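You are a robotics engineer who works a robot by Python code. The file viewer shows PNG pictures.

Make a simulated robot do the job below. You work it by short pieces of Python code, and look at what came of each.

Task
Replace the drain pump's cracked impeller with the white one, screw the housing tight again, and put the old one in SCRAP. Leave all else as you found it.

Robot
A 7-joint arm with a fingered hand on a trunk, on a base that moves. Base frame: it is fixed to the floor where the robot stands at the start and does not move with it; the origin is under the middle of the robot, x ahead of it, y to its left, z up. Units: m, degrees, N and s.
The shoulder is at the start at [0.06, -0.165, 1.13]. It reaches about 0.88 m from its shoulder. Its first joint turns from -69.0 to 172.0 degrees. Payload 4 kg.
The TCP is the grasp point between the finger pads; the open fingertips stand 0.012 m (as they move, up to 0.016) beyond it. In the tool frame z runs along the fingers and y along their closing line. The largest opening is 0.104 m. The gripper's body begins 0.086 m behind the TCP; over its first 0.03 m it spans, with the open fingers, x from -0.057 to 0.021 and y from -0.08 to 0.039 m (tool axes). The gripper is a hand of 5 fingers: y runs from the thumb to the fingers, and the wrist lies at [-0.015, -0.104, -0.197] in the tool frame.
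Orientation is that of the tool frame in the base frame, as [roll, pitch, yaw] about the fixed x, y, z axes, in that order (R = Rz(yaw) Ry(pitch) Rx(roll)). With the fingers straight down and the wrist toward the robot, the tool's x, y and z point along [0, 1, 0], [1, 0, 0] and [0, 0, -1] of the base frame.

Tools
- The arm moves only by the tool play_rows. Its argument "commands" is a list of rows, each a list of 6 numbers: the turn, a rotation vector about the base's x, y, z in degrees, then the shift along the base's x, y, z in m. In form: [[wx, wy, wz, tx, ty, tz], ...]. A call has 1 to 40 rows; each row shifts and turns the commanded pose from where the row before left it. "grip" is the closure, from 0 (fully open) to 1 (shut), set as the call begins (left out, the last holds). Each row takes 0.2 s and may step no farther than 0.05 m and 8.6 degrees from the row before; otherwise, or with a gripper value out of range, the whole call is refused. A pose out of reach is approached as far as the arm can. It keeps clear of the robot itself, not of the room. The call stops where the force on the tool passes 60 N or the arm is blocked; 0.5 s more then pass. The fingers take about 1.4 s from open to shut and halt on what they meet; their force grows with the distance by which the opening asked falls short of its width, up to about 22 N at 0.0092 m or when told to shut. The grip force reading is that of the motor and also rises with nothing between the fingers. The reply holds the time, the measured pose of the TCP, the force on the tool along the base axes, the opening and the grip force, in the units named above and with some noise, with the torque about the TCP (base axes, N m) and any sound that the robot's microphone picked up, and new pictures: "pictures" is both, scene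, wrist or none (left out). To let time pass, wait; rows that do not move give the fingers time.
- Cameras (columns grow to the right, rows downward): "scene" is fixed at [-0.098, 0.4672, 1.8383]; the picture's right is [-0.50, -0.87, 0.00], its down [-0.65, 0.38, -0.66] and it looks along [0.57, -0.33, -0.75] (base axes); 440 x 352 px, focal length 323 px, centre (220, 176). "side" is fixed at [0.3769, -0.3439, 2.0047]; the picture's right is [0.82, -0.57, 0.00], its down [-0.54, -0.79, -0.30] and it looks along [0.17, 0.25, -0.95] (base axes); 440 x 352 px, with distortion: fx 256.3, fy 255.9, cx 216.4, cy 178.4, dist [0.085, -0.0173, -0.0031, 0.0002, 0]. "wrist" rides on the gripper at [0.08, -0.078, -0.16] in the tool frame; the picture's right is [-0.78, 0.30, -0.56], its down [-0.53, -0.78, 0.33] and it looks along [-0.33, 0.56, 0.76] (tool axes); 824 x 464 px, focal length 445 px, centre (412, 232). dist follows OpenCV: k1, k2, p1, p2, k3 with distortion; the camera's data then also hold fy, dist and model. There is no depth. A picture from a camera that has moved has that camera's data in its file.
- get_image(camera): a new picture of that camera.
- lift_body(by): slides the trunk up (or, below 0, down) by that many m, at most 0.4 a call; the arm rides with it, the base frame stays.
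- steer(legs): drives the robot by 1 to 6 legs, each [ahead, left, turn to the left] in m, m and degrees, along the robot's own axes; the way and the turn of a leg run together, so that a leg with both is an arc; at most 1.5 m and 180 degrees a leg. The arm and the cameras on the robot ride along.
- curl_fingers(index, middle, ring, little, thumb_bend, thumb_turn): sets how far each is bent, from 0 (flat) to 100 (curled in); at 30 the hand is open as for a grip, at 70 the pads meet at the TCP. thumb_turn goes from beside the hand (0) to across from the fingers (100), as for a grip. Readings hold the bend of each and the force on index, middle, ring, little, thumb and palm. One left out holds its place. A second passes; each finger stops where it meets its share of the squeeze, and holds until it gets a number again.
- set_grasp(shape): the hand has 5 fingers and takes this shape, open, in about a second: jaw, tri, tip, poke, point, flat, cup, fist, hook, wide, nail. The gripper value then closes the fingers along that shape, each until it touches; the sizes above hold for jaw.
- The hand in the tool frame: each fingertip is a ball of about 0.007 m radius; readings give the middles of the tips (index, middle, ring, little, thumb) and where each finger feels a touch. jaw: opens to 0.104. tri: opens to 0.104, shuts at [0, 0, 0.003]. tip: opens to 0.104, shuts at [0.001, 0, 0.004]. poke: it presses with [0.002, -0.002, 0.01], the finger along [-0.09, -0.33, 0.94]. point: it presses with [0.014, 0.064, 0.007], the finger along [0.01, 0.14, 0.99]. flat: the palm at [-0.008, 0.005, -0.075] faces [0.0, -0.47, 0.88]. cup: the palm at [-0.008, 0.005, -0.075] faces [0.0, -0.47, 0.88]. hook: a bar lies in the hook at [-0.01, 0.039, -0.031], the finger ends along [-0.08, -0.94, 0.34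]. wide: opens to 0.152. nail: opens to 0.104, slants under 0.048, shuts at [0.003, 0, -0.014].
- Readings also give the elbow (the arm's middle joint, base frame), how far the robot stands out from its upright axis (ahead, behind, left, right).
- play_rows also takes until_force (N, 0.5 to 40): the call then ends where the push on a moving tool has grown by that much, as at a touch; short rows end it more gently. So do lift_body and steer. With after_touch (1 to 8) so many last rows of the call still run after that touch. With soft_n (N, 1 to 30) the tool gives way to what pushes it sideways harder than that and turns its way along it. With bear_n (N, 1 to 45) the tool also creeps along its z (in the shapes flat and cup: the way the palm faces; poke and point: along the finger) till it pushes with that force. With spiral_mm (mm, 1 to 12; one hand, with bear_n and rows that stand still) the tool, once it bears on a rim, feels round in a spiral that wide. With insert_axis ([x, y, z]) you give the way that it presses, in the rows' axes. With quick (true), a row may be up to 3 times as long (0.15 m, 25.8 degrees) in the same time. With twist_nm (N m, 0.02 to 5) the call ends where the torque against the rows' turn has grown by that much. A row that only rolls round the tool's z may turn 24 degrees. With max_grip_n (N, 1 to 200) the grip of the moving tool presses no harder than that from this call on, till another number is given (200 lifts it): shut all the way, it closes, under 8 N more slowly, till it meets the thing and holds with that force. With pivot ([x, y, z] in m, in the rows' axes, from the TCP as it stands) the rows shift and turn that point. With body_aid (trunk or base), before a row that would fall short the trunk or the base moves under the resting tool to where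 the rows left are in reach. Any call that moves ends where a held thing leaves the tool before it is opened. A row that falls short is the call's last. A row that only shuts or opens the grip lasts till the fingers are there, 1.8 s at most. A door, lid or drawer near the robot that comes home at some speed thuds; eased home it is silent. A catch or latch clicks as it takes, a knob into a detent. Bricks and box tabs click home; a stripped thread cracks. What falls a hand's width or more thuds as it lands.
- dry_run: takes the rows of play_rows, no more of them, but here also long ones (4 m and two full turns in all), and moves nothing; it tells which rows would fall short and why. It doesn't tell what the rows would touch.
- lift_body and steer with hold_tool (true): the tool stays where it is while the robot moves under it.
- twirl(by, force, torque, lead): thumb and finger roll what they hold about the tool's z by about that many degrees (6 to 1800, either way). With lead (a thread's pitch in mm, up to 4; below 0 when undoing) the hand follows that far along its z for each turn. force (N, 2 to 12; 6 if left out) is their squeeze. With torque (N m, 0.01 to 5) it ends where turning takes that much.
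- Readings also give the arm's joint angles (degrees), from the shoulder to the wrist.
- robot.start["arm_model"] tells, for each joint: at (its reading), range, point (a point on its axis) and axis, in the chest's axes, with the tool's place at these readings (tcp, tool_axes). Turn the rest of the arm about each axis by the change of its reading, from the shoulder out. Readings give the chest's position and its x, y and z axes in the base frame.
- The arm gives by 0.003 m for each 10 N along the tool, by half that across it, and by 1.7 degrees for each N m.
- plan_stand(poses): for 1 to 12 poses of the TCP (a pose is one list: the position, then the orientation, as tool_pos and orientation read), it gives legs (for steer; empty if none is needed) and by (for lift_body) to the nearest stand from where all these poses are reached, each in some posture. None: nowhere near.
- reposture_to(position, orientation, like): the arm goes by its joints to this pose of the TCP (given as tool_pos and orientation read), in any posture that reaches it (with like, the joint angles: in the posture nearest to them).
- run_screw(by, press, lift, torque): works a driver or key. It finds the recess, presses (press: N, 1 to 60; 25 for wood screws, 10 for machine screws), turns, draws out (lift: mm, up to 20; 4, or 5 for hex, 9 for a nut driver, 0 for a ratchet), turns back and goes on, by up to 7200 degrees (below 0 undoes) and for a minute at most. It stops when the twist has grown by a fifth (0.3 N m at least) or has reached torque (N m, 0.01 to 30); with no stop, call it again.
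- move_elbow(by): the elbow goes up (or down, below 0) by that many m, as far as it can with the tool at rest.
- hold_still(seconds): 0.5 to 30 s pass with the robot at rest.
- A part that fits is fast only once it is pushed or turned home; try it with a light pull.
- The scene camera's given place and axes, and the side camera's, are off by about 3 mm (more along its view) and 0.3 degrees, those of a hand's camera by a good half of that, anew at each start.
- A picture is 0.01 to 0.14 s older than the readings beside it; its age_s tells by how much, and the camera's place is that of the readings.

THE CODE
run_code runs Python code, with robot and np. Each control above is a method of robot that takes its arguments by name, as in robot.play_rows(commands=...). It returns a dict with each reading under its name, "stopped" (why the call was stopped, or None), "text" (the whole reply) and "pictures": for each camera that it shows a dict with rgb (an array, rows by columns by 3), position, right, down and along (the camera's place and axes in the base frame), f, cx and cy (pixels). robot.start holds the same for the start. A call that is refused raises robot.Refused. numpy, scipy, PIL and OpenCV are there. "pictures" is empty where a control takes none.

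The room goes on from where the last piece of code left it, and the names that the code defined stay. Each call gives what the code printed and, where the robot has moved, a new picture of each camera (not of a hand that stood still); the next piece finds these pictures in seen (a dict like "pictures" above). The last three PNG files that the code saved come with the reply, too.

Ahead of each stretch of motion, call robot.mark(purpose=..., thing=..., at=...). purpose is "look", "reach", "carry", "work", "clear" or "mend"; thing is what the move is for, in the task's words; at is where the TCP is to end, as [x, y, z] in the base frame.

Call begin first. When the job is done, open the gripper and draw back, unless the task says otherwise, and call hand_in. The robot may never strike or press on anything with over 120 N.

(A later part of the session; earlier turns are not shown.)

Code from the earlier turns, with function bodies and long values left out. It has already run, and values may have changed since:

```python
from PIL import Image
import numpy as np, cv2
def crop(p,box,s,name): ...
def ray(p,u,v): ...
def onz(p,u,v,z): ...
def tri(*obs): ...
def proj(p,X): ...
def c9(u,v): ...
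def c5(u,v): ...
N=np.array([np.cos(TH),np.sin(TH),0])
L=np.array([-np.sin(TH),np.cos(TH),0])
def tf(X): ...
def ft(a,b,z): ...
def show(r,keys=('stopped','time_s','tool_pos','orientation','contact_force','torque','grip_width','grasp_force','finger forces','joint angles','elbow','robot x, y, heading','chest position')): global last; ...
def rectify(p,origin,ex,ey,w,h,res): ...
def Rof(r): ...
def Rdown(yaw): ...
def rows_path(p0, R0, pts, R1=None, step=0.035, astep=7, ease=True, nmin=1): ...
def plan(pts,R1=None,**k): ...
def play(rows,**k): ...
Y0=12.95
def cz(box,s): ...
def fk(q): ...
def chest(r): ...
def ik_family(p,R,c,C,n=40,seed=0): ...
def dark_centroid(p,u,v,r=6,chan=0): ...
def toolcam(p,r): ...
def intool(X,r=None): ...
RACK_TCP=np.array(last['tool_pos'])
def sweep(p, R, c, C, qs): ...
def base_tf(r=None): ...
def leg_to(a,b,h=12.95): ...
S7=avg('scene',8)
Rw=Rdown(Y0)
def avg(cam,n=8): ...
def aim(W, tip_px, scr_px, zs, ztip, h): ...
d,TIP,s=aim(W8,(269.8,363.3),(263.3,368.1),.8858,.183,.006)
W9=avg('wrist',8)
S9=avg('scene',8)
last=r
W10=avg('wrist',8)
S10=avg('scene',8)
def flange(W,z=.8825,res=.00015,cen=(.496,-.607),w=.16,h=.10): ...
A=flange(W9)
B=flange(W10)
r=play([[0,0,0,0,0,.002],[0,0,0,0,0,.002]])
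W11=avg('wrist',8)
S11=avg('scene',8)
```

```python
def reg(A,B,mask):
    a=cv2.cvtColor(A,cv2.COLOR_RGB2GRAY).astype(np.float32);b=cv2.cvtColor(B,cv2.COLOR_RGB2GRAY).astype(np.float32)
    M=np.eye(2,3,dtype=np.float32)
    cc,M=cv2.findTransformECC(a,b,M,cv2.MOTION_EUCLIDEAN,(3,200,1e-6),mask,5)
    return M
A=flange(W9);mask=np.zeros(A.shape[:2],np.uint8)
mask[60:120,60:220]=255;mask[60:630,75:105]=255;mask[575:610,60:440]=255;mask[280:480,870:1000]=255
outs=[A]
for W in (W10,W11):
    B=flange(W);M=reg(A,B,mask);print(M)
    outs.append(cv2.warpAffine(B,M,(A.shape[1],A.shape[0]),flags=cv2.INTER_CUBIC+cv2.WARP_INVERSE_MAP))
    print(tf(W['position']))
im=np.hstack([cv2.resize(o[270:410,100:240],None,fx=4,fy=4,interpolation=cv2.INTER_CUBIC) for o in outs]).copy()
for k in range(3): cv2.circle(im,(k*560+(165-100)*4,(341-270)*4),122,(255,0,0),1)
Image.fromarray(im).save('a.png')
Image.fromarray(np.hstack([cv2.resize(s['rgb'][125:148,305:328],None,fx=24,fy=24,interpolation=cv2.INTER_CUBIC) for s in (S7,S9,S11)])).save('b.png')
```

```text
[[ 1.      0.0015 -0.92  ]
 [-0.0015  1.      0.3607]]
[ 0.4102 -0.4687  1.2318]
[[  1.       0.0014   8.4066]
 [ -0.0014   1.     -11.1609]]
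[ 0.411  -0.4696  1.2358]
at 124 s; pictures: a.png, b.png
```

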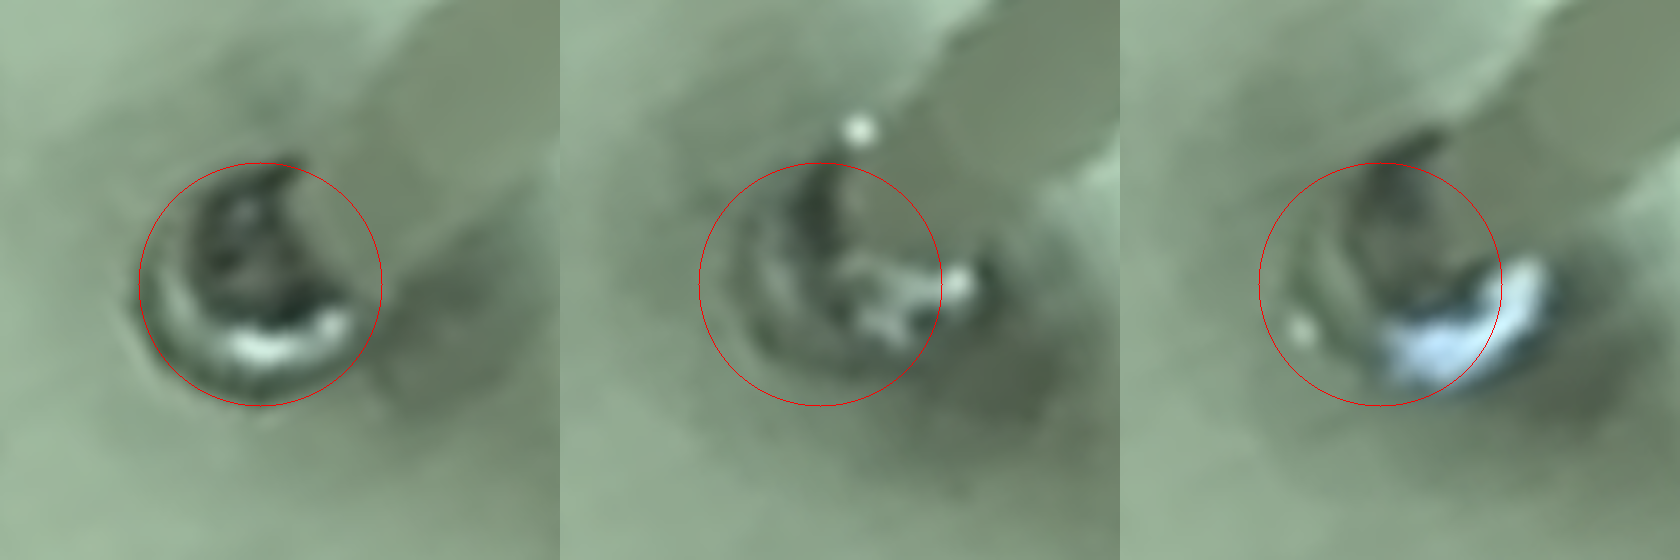

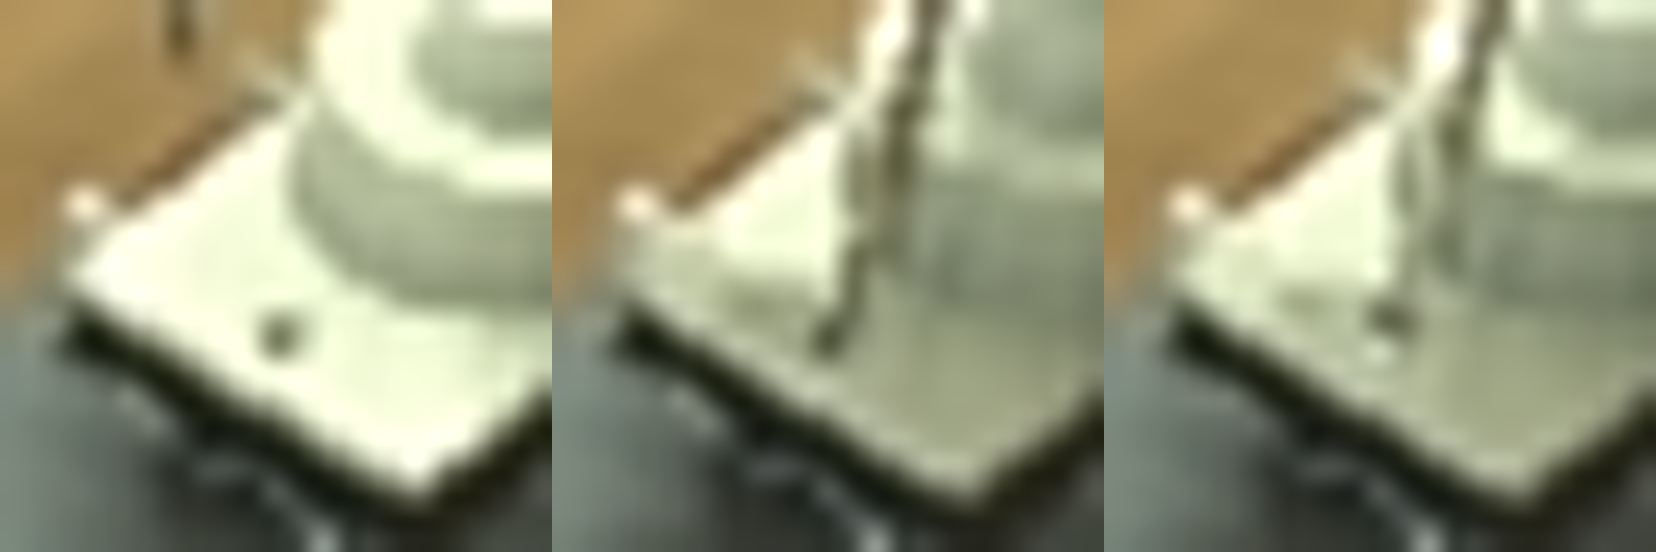

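```python
S1=ft(.496,-.5513,.8858);S2=ft(.4961,-.6624,.8858)
robot.mark(purpose='work',thing='right housing screw: undo',at=list(map(float,S2+[0,0,.19])))
tg=S2+[0,0,.008]-Rw.apply(TIP);p0=np.array(last['tool_pos'])
rows=plan([p0+[0,0,.085],tg+[0,0,.085],tg],Rw,step=.025)
tr=p0+np.cumsum(np.array(rows)[:,3:],0);print(np.array([tf(t+Rw.apply(TIP)) for t in tr]))
r=play(rows)
W12=avg('wrist',8);r12=r
crop(W12,(245,345,295,380),24,'a.png')
crop(W12,(120,260,340,430),5,'b.png')
```

```text
[[ 0.4908 -0.5501  0.9062]
 [ 0.4908 -0.5501  0.9303]
 [ 0.491  -0.5537  0.9539]
 [ 0.4917 -0.568   0.9723]
 [ 0.4927 -0.591   0.9789]
 [ 0.4939 -0.615   0.9793]
 [ 0.495  -0.6383  0.9741]
 [ 0.4958 -0.6562  0.959 ]
 [ 0.4961 -0.6618  0.9359]
 [ 0.4961 -0.6624  0.9118]
 [ 0.4961 -0.6624  0.8986]
 [ 0.4961 -0.6624  0.8938]]
stopped None
time_s 127.1
tool_pos [0.6327, -0.5311, 1.0762]
orientation [179.9, -0.1, 103.0]
contact_force [-0.5, 0.0, -2.9]
torque [0.0, 0.01, -0.04]
grip_width 0.0326
grasp_force 21.6
finger forces [10.4, 11.1, 0.0, 0.0, 21.4, 0.1]
joint angles [25.0, 69.9, -36.8, 117.2, 44.0, -60.8, 44.2]
elbow [0.3129, -0.8023, 1.2852]
robot x, y, heading [0.0772, -0.364, 13.0]
chest position [0.0848, -0.3663, 1.3942]
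* touch [[0.009, 0.0199, 0.0041], [-0.0088, 0.0198, 0.0039], None, None, [0.001, -0.0221, 0.0034]]
* joints allow a turn about the tool's z of [130.0, -200.0]
table frame [ 0.4976 -0.6594  1.0762]
at 127 s; pictures: scene, wrist, side, a.png, b.png
```

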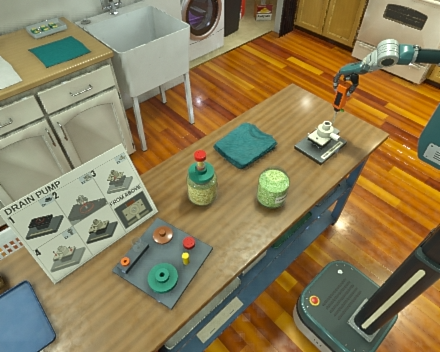

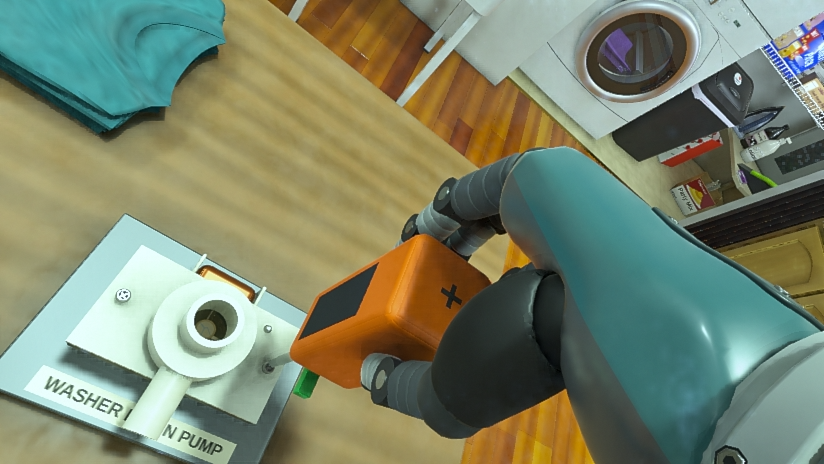

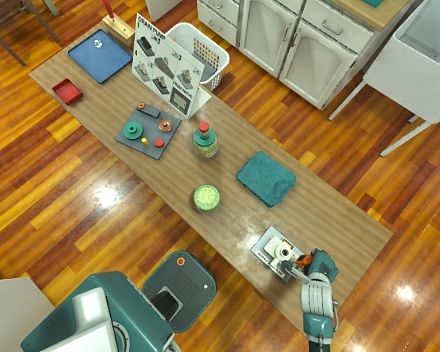

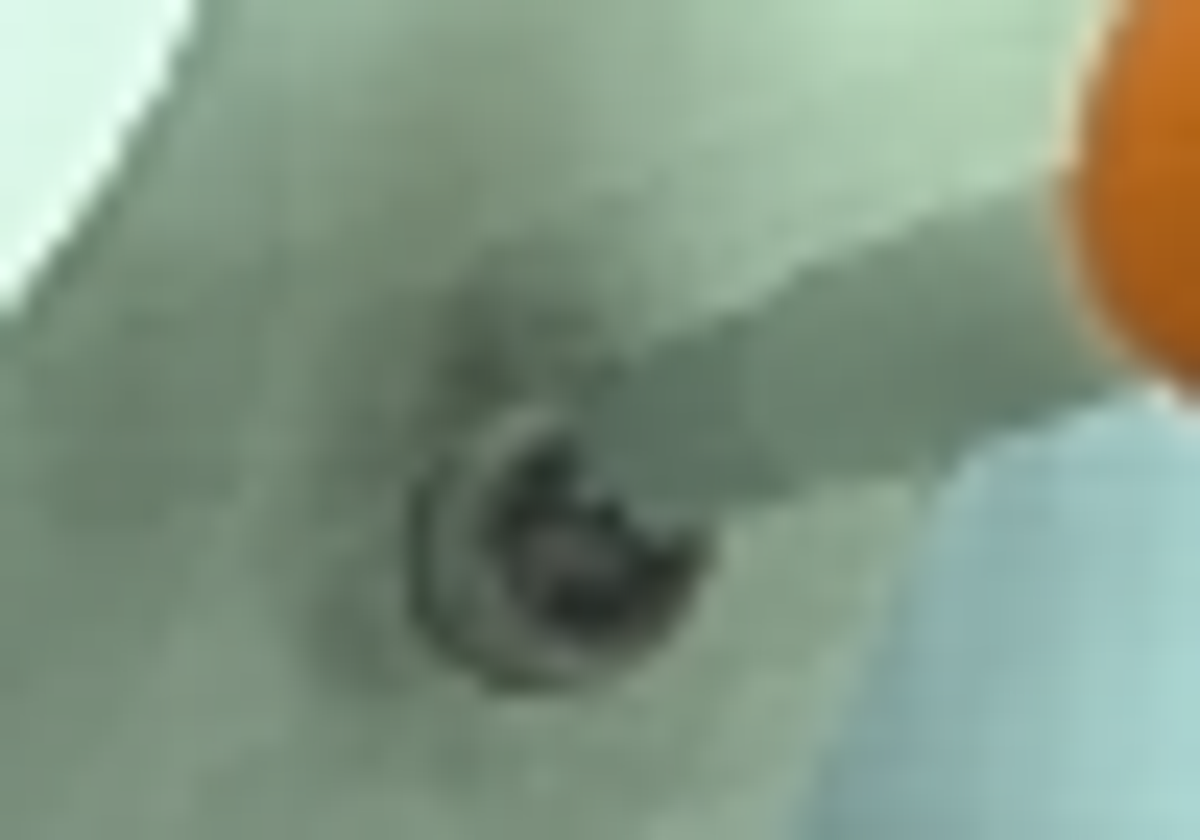

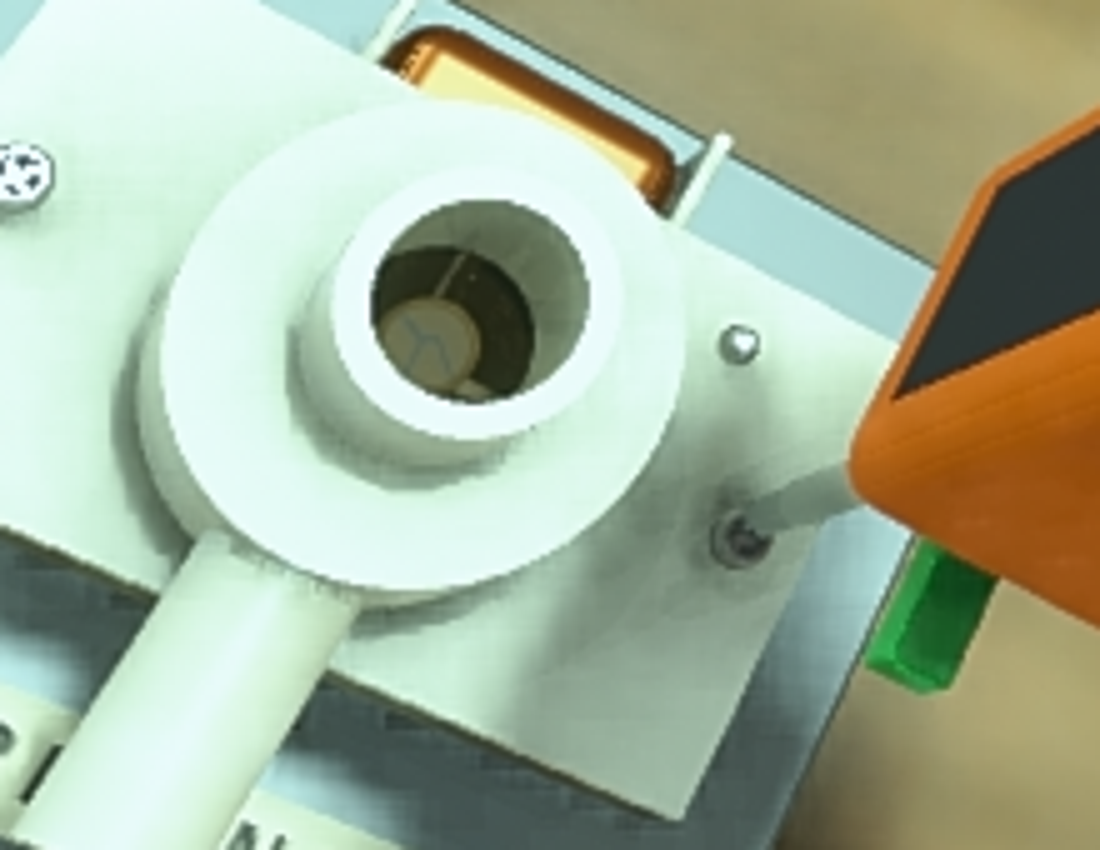

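```python
d,TIP,s=aim(W12,(270.6,363.7),(269.2,367.7),.8858,.183,.006);print(tf(d),TIP,tf(s))
r=play([[0,0,0,*d]])
W13=avg('wrist',8)
crop(W13,(245,345,295,380),24,'a.png')
crop(W12,(105,278,141,314),24,'b.png')
```

```text
[-0.0013 -0.0021 -0.0014] [-0.0012 -0.0004  0.183 ] [ 0.4962 -0.6624  0.8858]
stopped None
time_s 127.6
tool_pos [0.6326, -0.535, 1.0747]
orientation [179.9, -0.1, 103.0]
contact_force [-0.5, 0.3, -2.5]
torque [0.0, -0.01, -0.03]
grip_width 0.0326
grasp_force 22.3
finger forces [10.4, 11.0, 0.0, 0.0, 21.4, 0.0]
joint angles [24.4, 70.5, -36.7, 117.3, 44.0, -60.1, 44.3]
elbow [0.3107, -0.8086, 1.2875]
robot x, y, heading [0.0772, -0.364, 13.0]
chest position [0.0847, -0.3665, 1.3942]
* touch [[0.0083, 0.0201, 0.0044], [-0.0093, 0.0201, 0.0044], None, None, [0.001, -0.0214, 0.003]]
* joints allow a turn about the tool's z of [130.0, -200.0]
table frame [ 0.4966 -0.6632  1.0747]
at 128 s; pictures: scene, wrist, side, a.png, b.png
```

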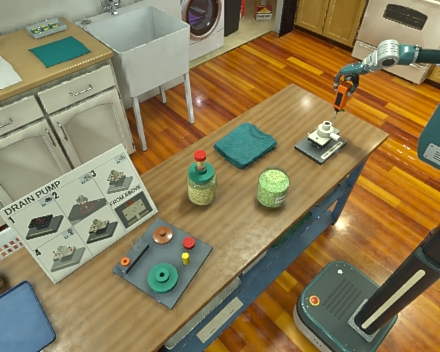

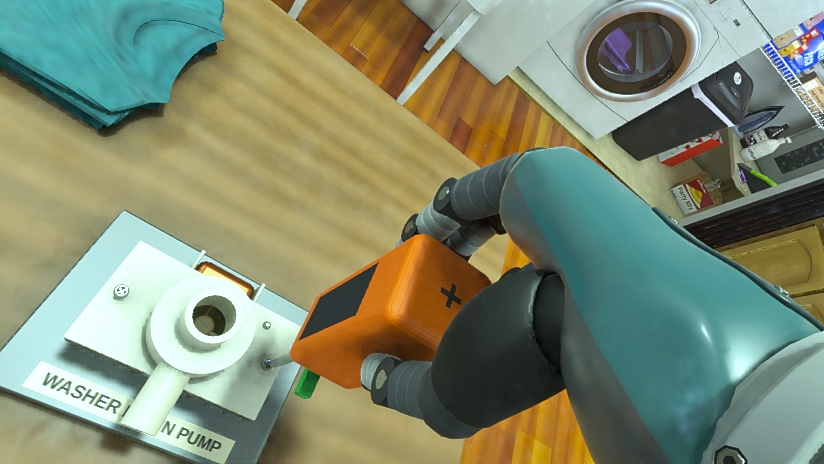

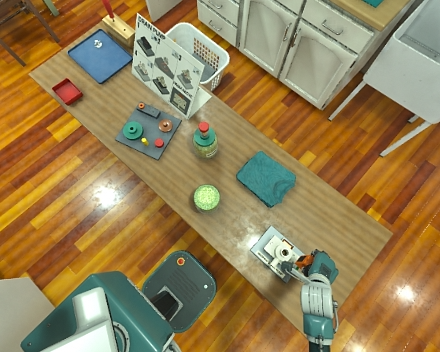

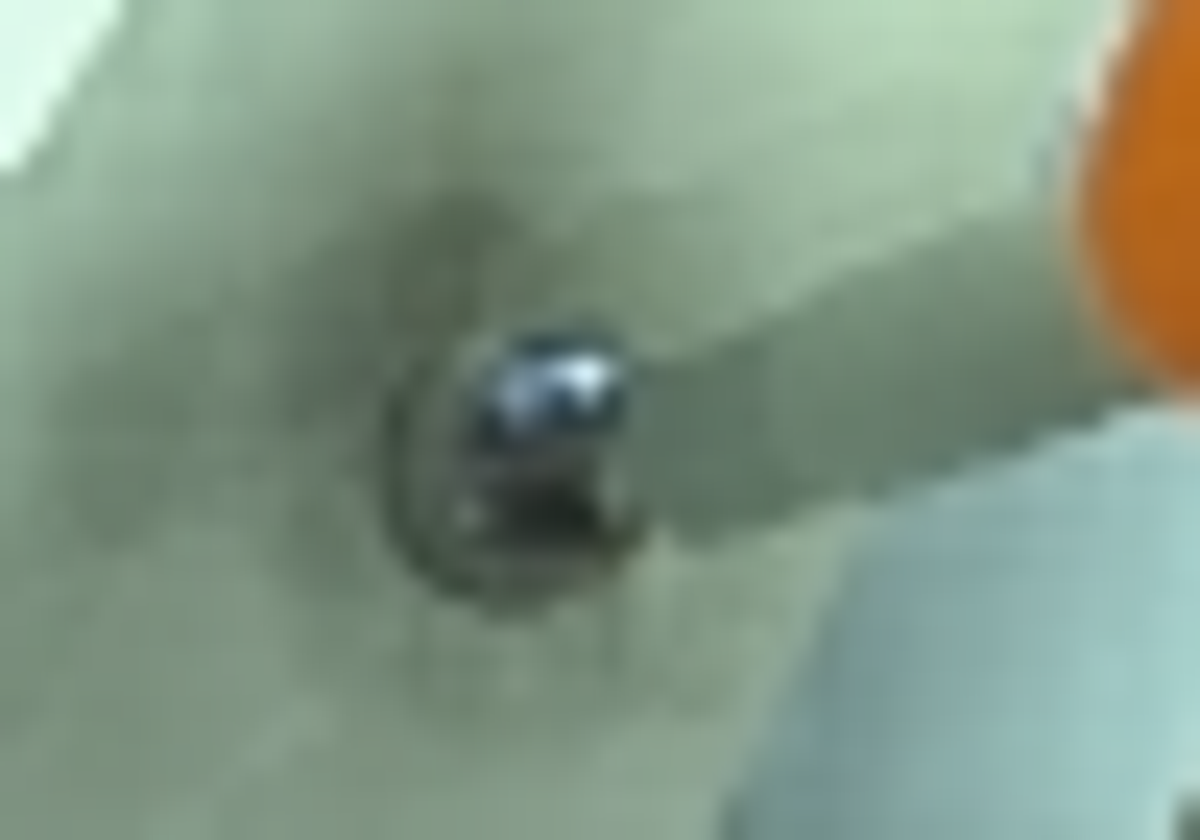

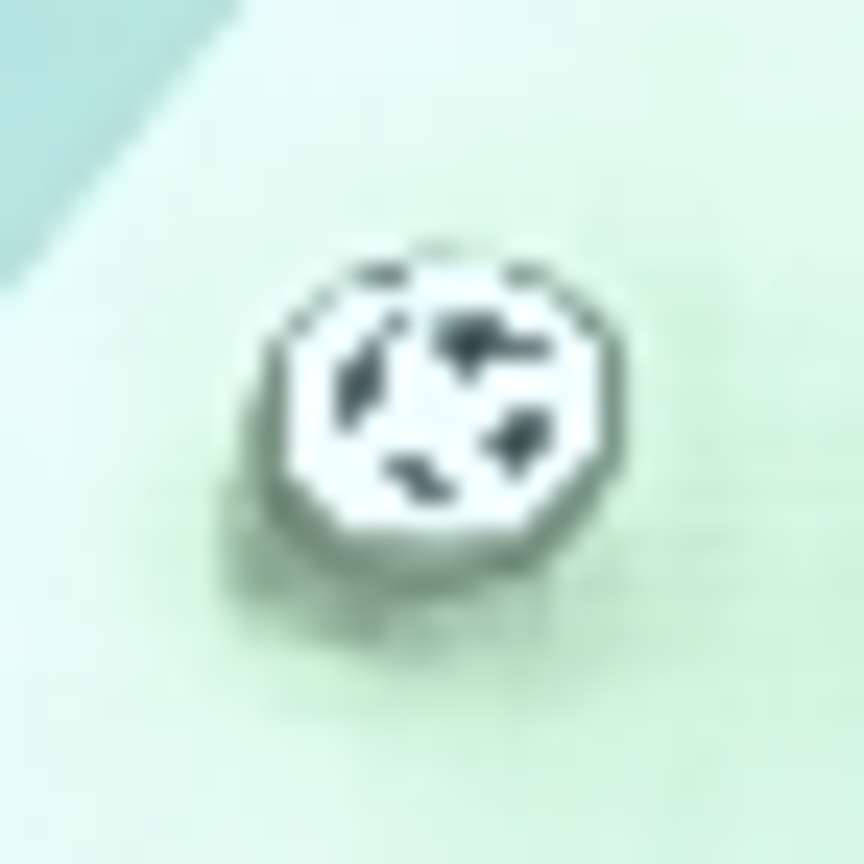

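```python
r=robot.run_screw(by=-5400,press=12,lift=4);print(r['text']);last=r
W14=avg('wrist',8)
crop(W14,(245,345,295,380),24,'a.png')
Image.fromarray(np.vstack([flange(W13),flange(W14)])).save('b.png')
print(tf(np.array(last['tool_pos'])+Rof(last).apply(TIP)))
```

```text
time_s: 172.4
tool_pos: [0.6285, -0.5379, 1.071]
orientation: [178.9, -0.6, 102.6]
contact_force: [-0.3, 0.0, -3.4]
torque: [0.02, 0.04, -0.01]
grip_width: 0.0326
grasp_force: 22.0
shape: tri
bend: [55.0, 59.0, 100.0, 100.0, 55.0, 98.0]
finger forces: [10.6, 9.7, 3.9, 0.0, 22.5, 0.0]
fingertips: [[0.0096, 0.0246, 0.0039], [-0.0092, 0.0223, 0.0037], [-0.0252, -0.0045, -0.0652], [-0.0361, -0.0058, -0.0709], [0.005, -0.0278, 0.0034]]
touch: [[0.0098, 0.0211, 0.0043], [-0.0081, 0.017, 0.0021], [-0.0252, 0.0061, -0.0371], -, [0.0036, -0.0226, 0.0028]]
joint angles: [22.0, 71.6, -35.8, 117.9, 42.9, -57.9, 45.8]
elbow: [0.3077, -0.8061, 1.2922]
trunk travel left (down, up): [-0.89, 0.02]
robot x, y, heading: [0.0772, -0.364, 13.0]
stands out: [0.555, 0.24, 0.24, 0.566]
chest position: [0.0846, -0.3664, 1.3942]
chest axes: [[0.9753, 0.2208, -0.0019], [-0.2208, 0.9753, 0.0037], [0.0027, -0.0032, 1.0]]
turned: 0.0
stopped: it comes no further out
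[ 0.4951 -0.6644  0.888 ]
at 172 s; pictures: scene, wrist, side, a.png, b.png
```

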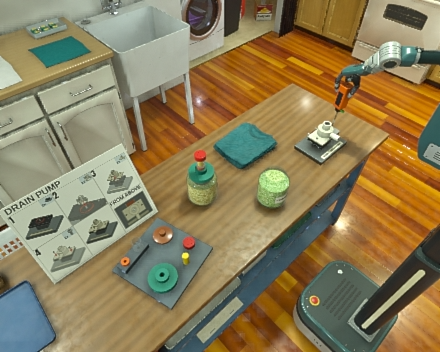

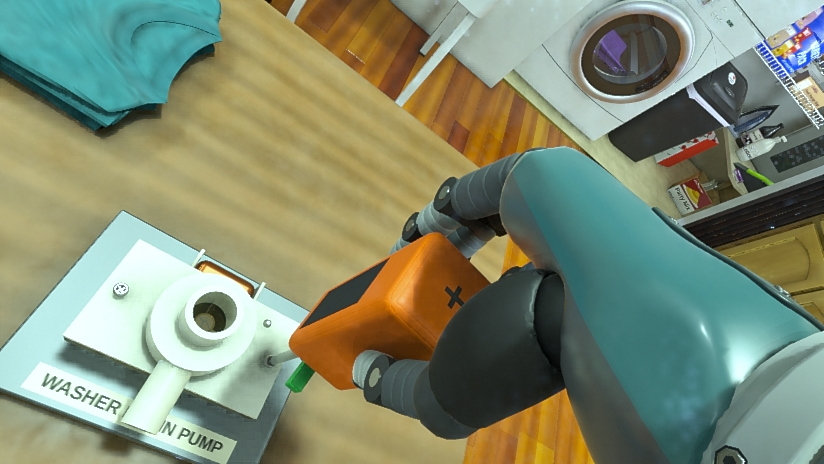

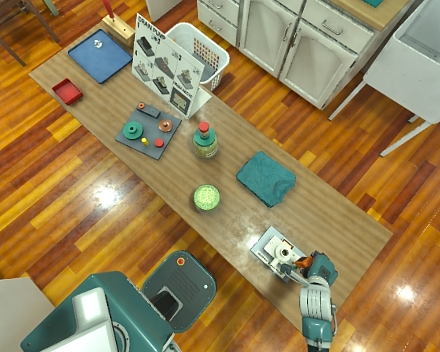

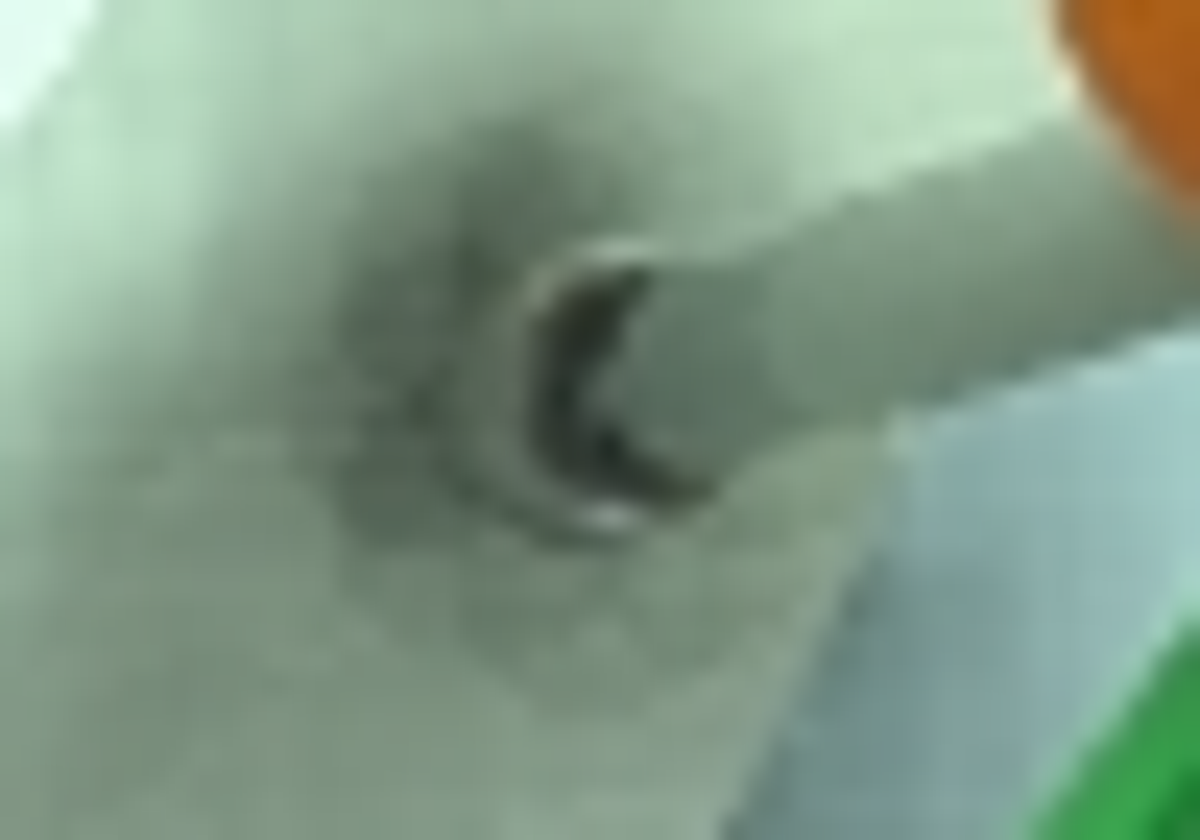

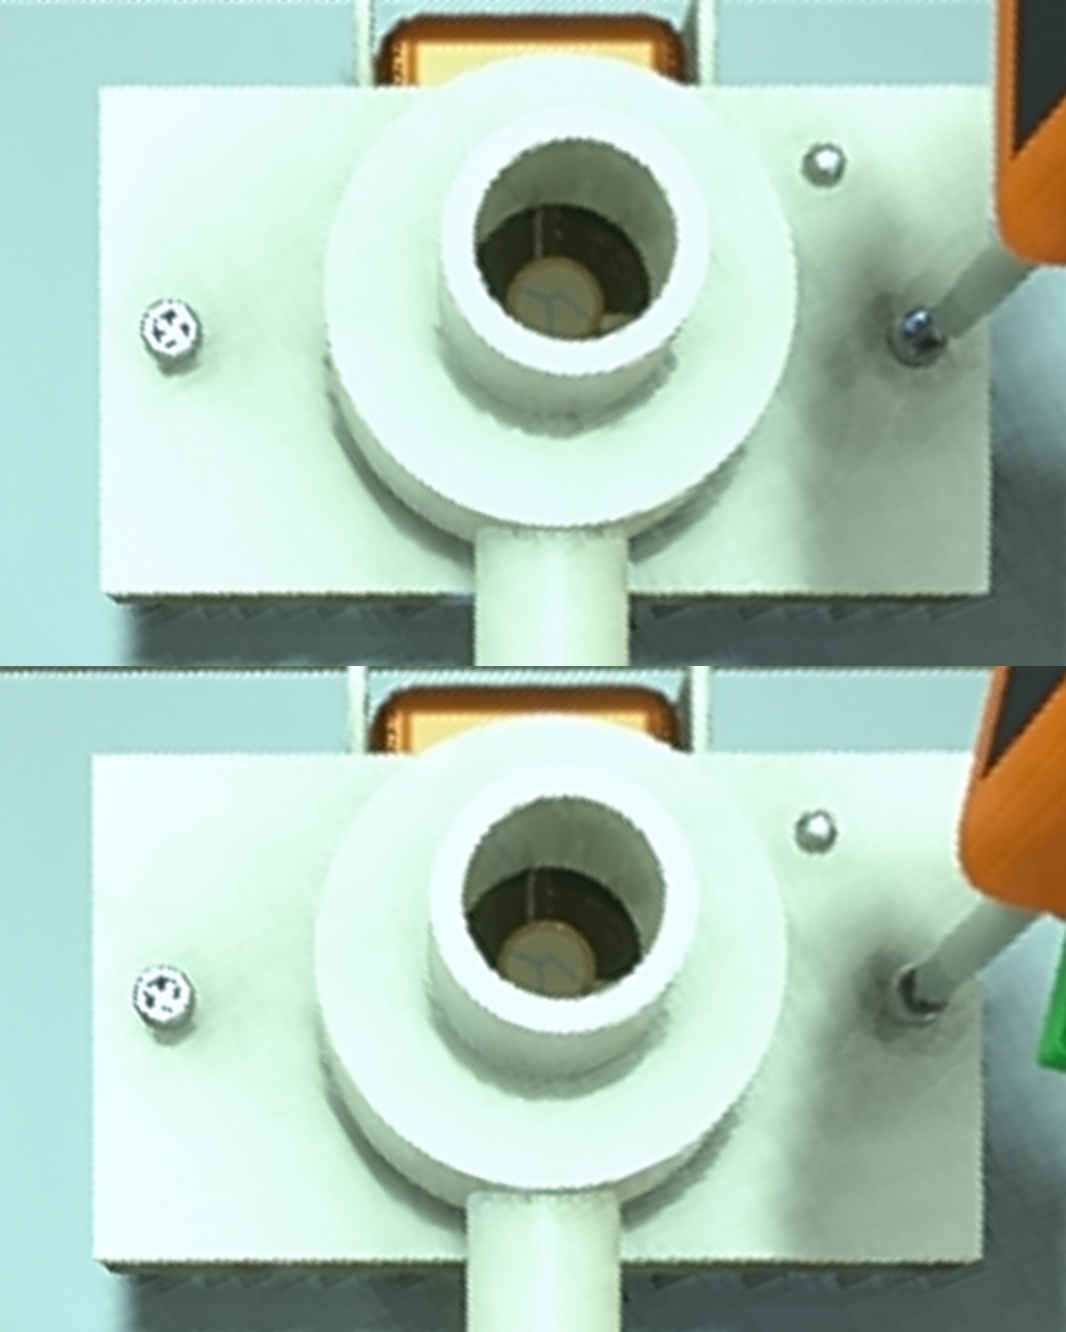

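```python
r14=last
robot.mark(purpose='clear',thing='right housing screw',at=[0.6285,-0.538,1.16])
r=play([[0,0,0,0,0,.002],[0,0,0,0,0,.002],[0,0,0,0,0,.003]])
W15=avg('wrist',8);r15=r;S15=avg('scene',8)
A=flange(W13);mask=np.zeros(A.shape[:2],np.uint8)
mask[70:105,85:340]=255;mask[70:610,85:115]=255;mask[130:200,790:860]=255;mask[580:610,680:980]=255
def regd(W,A=A,mask=mask):
    B=flange(W);M=reg(A,B,mask);print(M[:,2])
    return cv2.warpAffine(B,M,(A.shape[1],A.shape[0]),flags=cv2.INTER_CUBIC+cv2.WARP_INVERSE_MAP)
outs=[A,regd(W14),regd(W15)]
im=np.hstack([cv2.resize(o[260:400,850:990],None,fx=4,fy=4,interpolation=cv2.INTER_CUBIC) for o in outs]).copy()
for k in range(3): cv2.circle(im,(k*560+(915-850)*4,(336-260)*4),122,(255,0,0),1)
Image.fromarray(im).save('a.png')
crop(W15,(245,345,295,380),24,'b.png')
```

```text
stopped None
time_s 173.4
tool_pos [0.6281, -0.5386, 1.0799]
orientation [178.8, -0.5, 102.6]
contact_force [0.3, 0.3, -3.9]
torque [-0.01, -0.06, 0.0]
grip_width 0.0326
grasp_force 22.3
finger forces [11.1, 9.7, 3.3, 0.0, 22.2, 0.0]
joint angles [22.7, 71.8, -35.4, 118.3, 43.8, -58.7, 45.6]
elbow [0.3062, -0.8067, 1.2924]
robot x, y, heading [0.0772, -0.364, 13.0]
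chest position [0.0846, -0.3665, 1.3942]
* touch [[0.0107, 0.0212, 0.0038], [-0.0082, 0.0175, 0.0036], [-0.0248, 0.0047, -0.0389], None, [0.0046, -0.0229, 0.0033]]
* joints allow a turn about the tool's z of [130.0, -200.0]
table frame [ 0.4914 -0.6657  1.0799]
[-7.6524  1.4141]
[-3.4627  0.0806]
at 173 s; pictures: scene, wrist, side, a.png, b.png
```

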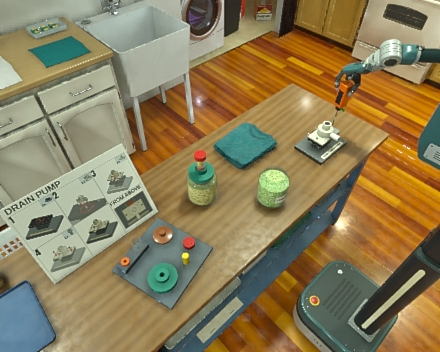

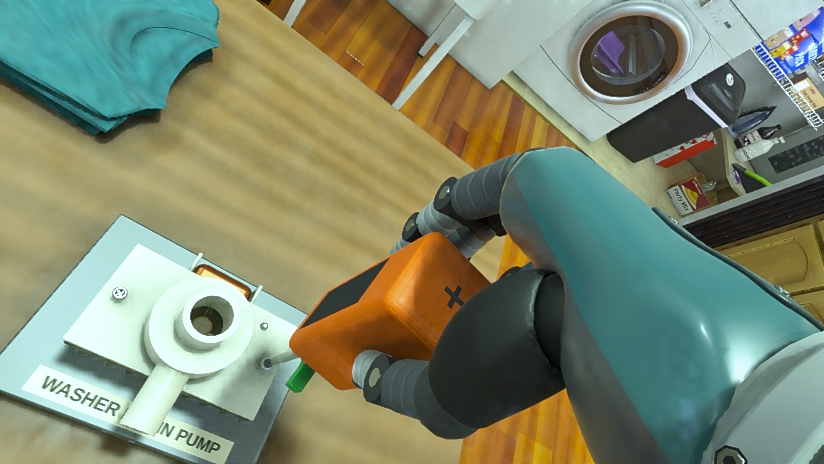

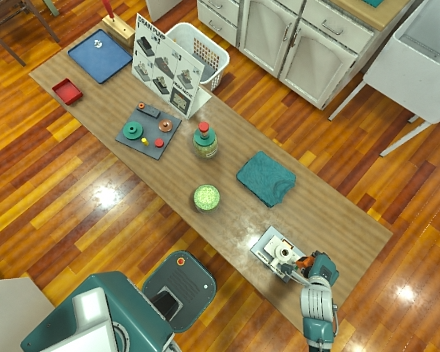

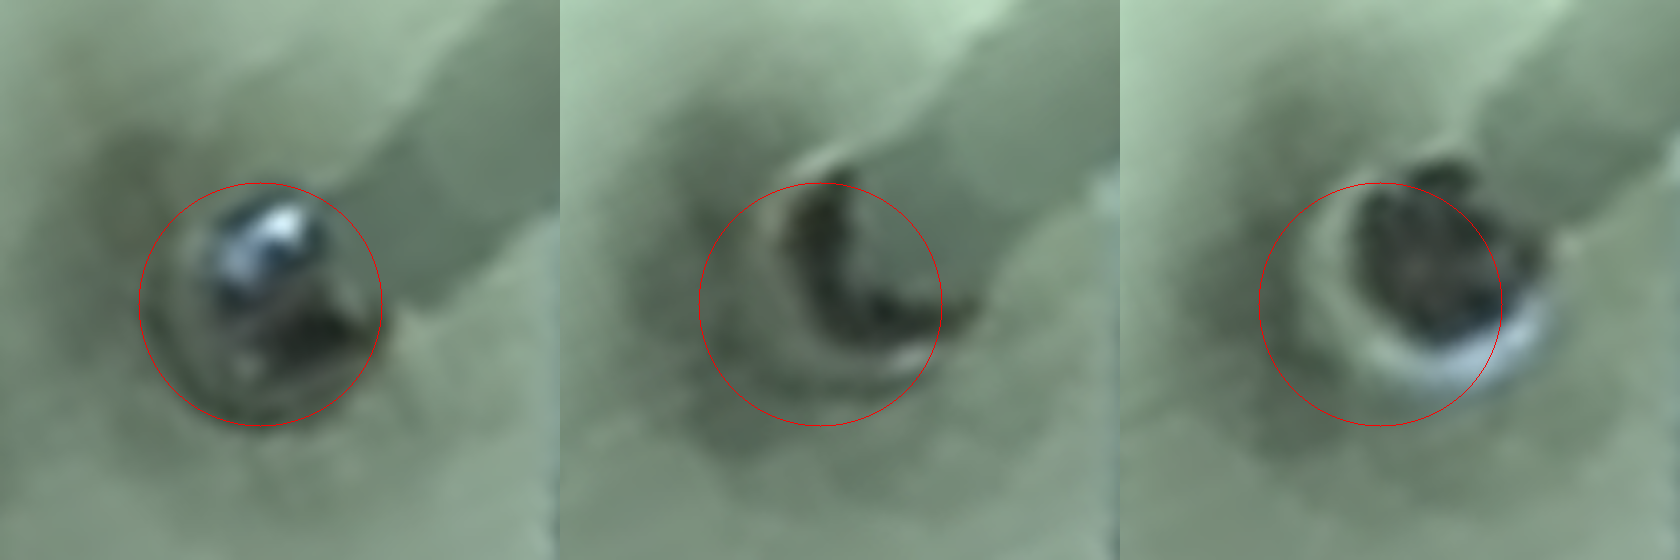

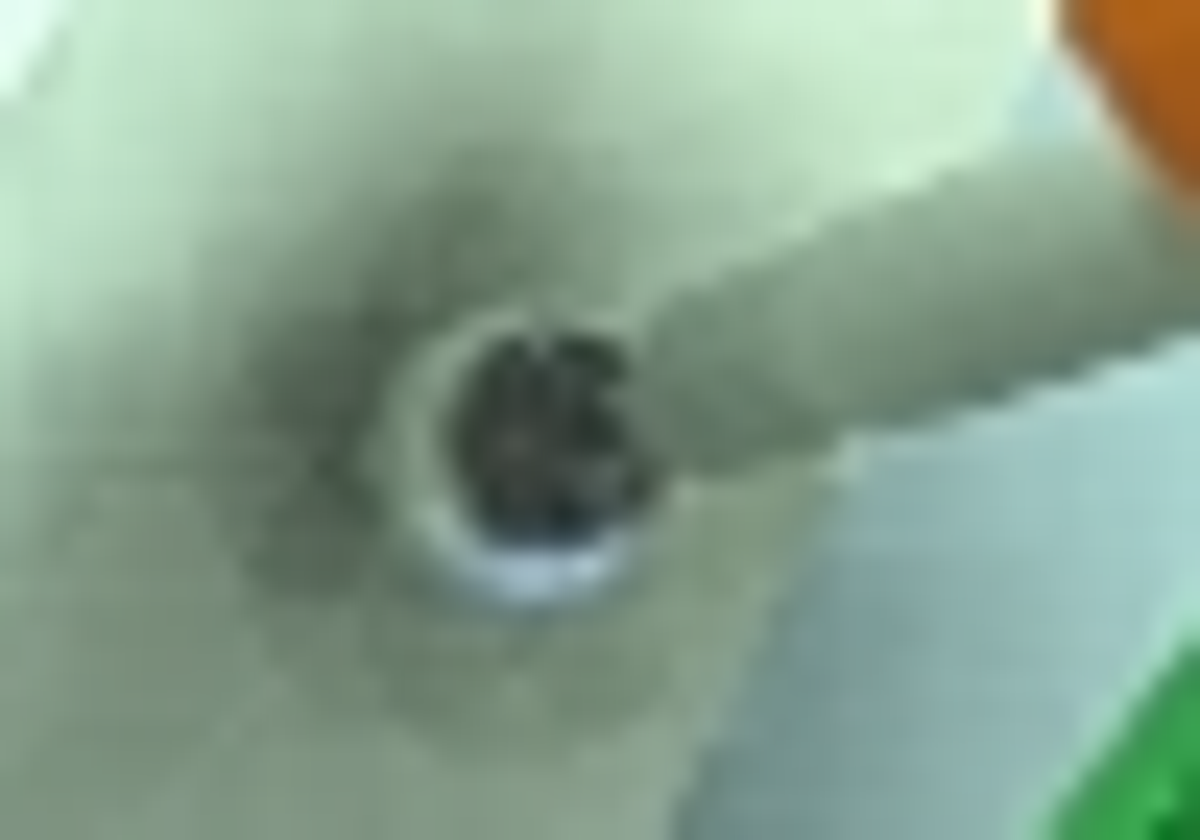

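```python
T15=toolcam(W15,r15);TIP=onz(T15,272.6,361.0,.181);print(TIP)
Image.fromarray(rectify(T15,np.array([.04,.04,-.035]),np.array([-1.,0,0]),np.array([0,-1.,0]),.08,.08,.0001)).save('a.png')
HOLE=ft(.8392,.7556,.87)
robot.mark(purpose='carry',thing='electric screwdriver, back to its rack',at=list(map(float,RACK_TCP)))
p0=np.array(last['tool_pos'])
r=play(plan([p0+[0,0,.05],ft(.495,-.60,1.175)],Rdown(Y0),step=.035))
W16=avg('wrist',6);r16=r
leg=leg_to(0.045,0.93);print(leg)
r=robot.steer(legs=[leg]);show(r);print(base_tf())
```

```text
[-0.0006  0.0014  0.181 ]
stopped None
time_s 175.1
tool_pos [0.6165, -0.4736, 1.173]
orientation [179.8, 0.0, 103.0]
contact_force [-0.7, -0.4, -2.6]
torque [0.0, -0.02, -0.02]
grip_width 0.0327
grasp_force 22.4
finger forces [11.6, 8.8, 0.0, 0.0, 20.5, 0.0]
joint angles [39.2, 62.2, -34.6, 125.4, 48.8, -83.1, 46.9]
elbow [0.3575, -0.7732, 1.2762]
robot x, y, heading [0.0772, -0.364, 13.0]
chest position [0.085, -0.3658, 1.3942]
* touch [[0.0102, 0.0213, 0.0039], [-0.0082, 0.0168, 0.0035], None, None, [0.0056, -0.0227, 0.003]]
* joints allow a turn about the tool's z of [120.0, -210.0]
table frame [ 0.4947 -0.5997  1.173 ]
[0.0519042671733691, 1.3020200724076116, -0.05000000000000071]
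stopped None
time_s 181.6
tool_pos [0.3885, 0.786, 1.1737]
orientation [179.9, -0.2, 102.5]
contact_force [0.2, -0.3, -2.8]
torque [-0.02, -0.01, 0.02]
grip_width 0.0327
grasp_force 21.9
finger forces [11.6, 8.8, 0.0, 0.0, 20.6, 0.0]
joint angles [39.2, 62.3, -34.6, 125.3, 48.8, -83.0, 46.8]
elbow [0.1237, 0.4926, 1.2743]
robot x, y, heading [-0.1466, 0.9022, 12.3]
chest position [-0.1418, 0.9005, 1.3949]
* touch [[0.0093, 0.0212, 0.0045], [-0.0084, 0.0172, 0.0028], None, None, [0.0048, -0.0228, 0.0027]]
table frame [0.5548 0.6789 1.1737]
(np.float64(0.05931224924851229), np.float64(0.9121066040157162), 12.3)
at 182 s; pictures: scene, wrist, side, a.png
```

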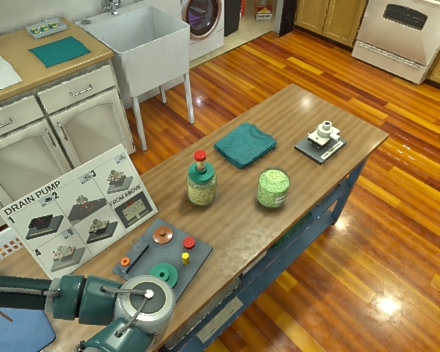

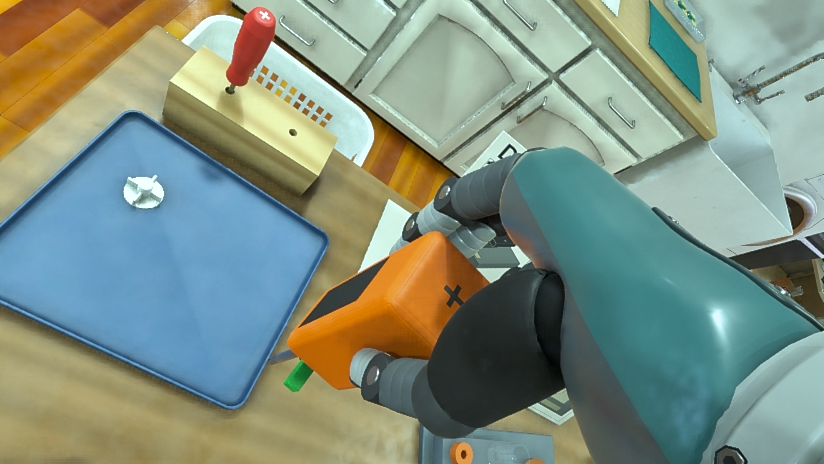

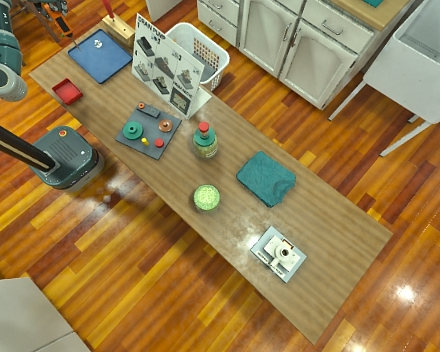

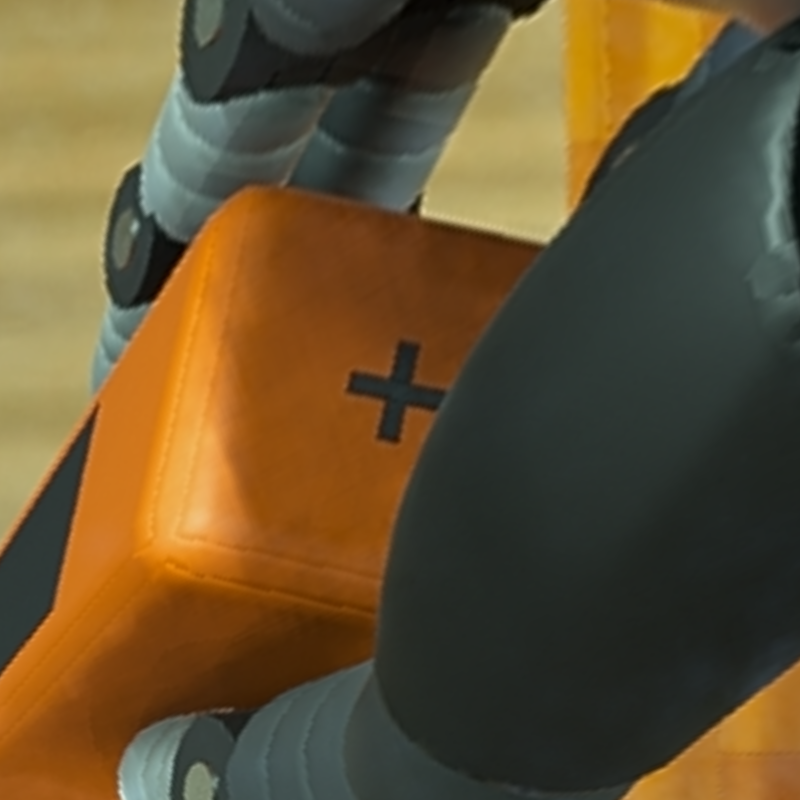

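```python
W17=avg('wrist',6);r17=last
T17=toolcam(W17,r17)
h=dark_centroid(W17,293,132,7);print(h,tf(onz(W17,*h,.87)))
crop(W17,(245,345,295,380),24,'a.png')
Rr=Rdown(27.5)
TIP=onz(T17,270.5,360.0,.181);print(TIP)
tg=HOLE+[0,0,.11]-Rr.apply(TIP)
rows=plan([tg],Rr,step=.04)
print(robot.dry_run(commands=rows)['text'])
r=play(rows)
r=robot.lift_body(by=-0.09);show(r)
W18=avg('wrist',6);r18=r
crop(W18,(235,335,305,395),16,'b.png')
```

```text
(np.float64(292.7683426443203), np.float64(132.5970204841713)) [0.8397 0.7544 0.87  ]
[0.0011 0.001  0.181 ]
every row is in reach
fingertips at the last pose, as now bent (base frame): [[0.666, 0.945, 1.157], [0.671, 0.927, 1.158], [0.654, 0.901, 1.226], [0.659, 0.889, 1.232], [0.62, 0.917, 1.158]]
stopped None
time_s 184.2
tool_pos [0.6484, 0.9267, 1.1603]
orientation [-180.0, 0.2, 117.6]
contact_force [-0.1, -0.3, -3.0]
torque [0.01, 0.0, -0.02]
grip_width 0.0324
grasp_force 22.2
finger forces [10.8, 8.9, 0.0, 0.1, 19.8, 0.0]
joint angles [70.8, 18.7, -44.9, 47.3, 48.5, -65.8, 1.0]
elbow [0.2721, 0.7297, 1.302]
robot x, y, heading [-0.1466, 0.9023, 12.4]
chest position [-0.1408, 0.9038, 1.3954]
* touch [[0.0097, 0.0226, 0.0039], [-0.0087, 0.0176, 0.0031], None, None, [0.0039, -0.0231, 0.0032]]
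* joints allow a turn about the tool's z of [70.0, -30.0]
table frame [0.8396 0.7578 1.1603]
stopped None
time_s 185.8
tool_pos [0.6474, 0.9261, 1.0715]
orientation [179.8, 0.3, 117.5]
contact_force [-0.3, -1.3, -2.7]
torque [0.0, -0.01, 0.02]
grip_width 0.0324
grasp_force 21.6
finger forces [10.8, 8.9, 0.0, 0.0, 19.8, 0.0]
joint angles [71.6, 19.3, -47.1, 47.5, 50.1, -65.4, 1.8]
elbow [0.2742, 0.7279, 1.211]
robot x, y, heading [-0.1466, 0.9023, 12.4]
chest position [-0.141, 0.9026, 1.3028]
* touch [[0.0101, 0.0217, 0.0037], [-0.0078, 0.0168, 0.0028], None, None, [0.0044, -0.0231, 0.0027]]
table frame [0.8385 0.7575 1.0715]
at 186 s; pictures: scene, wrist, side, a.png, b.png
```

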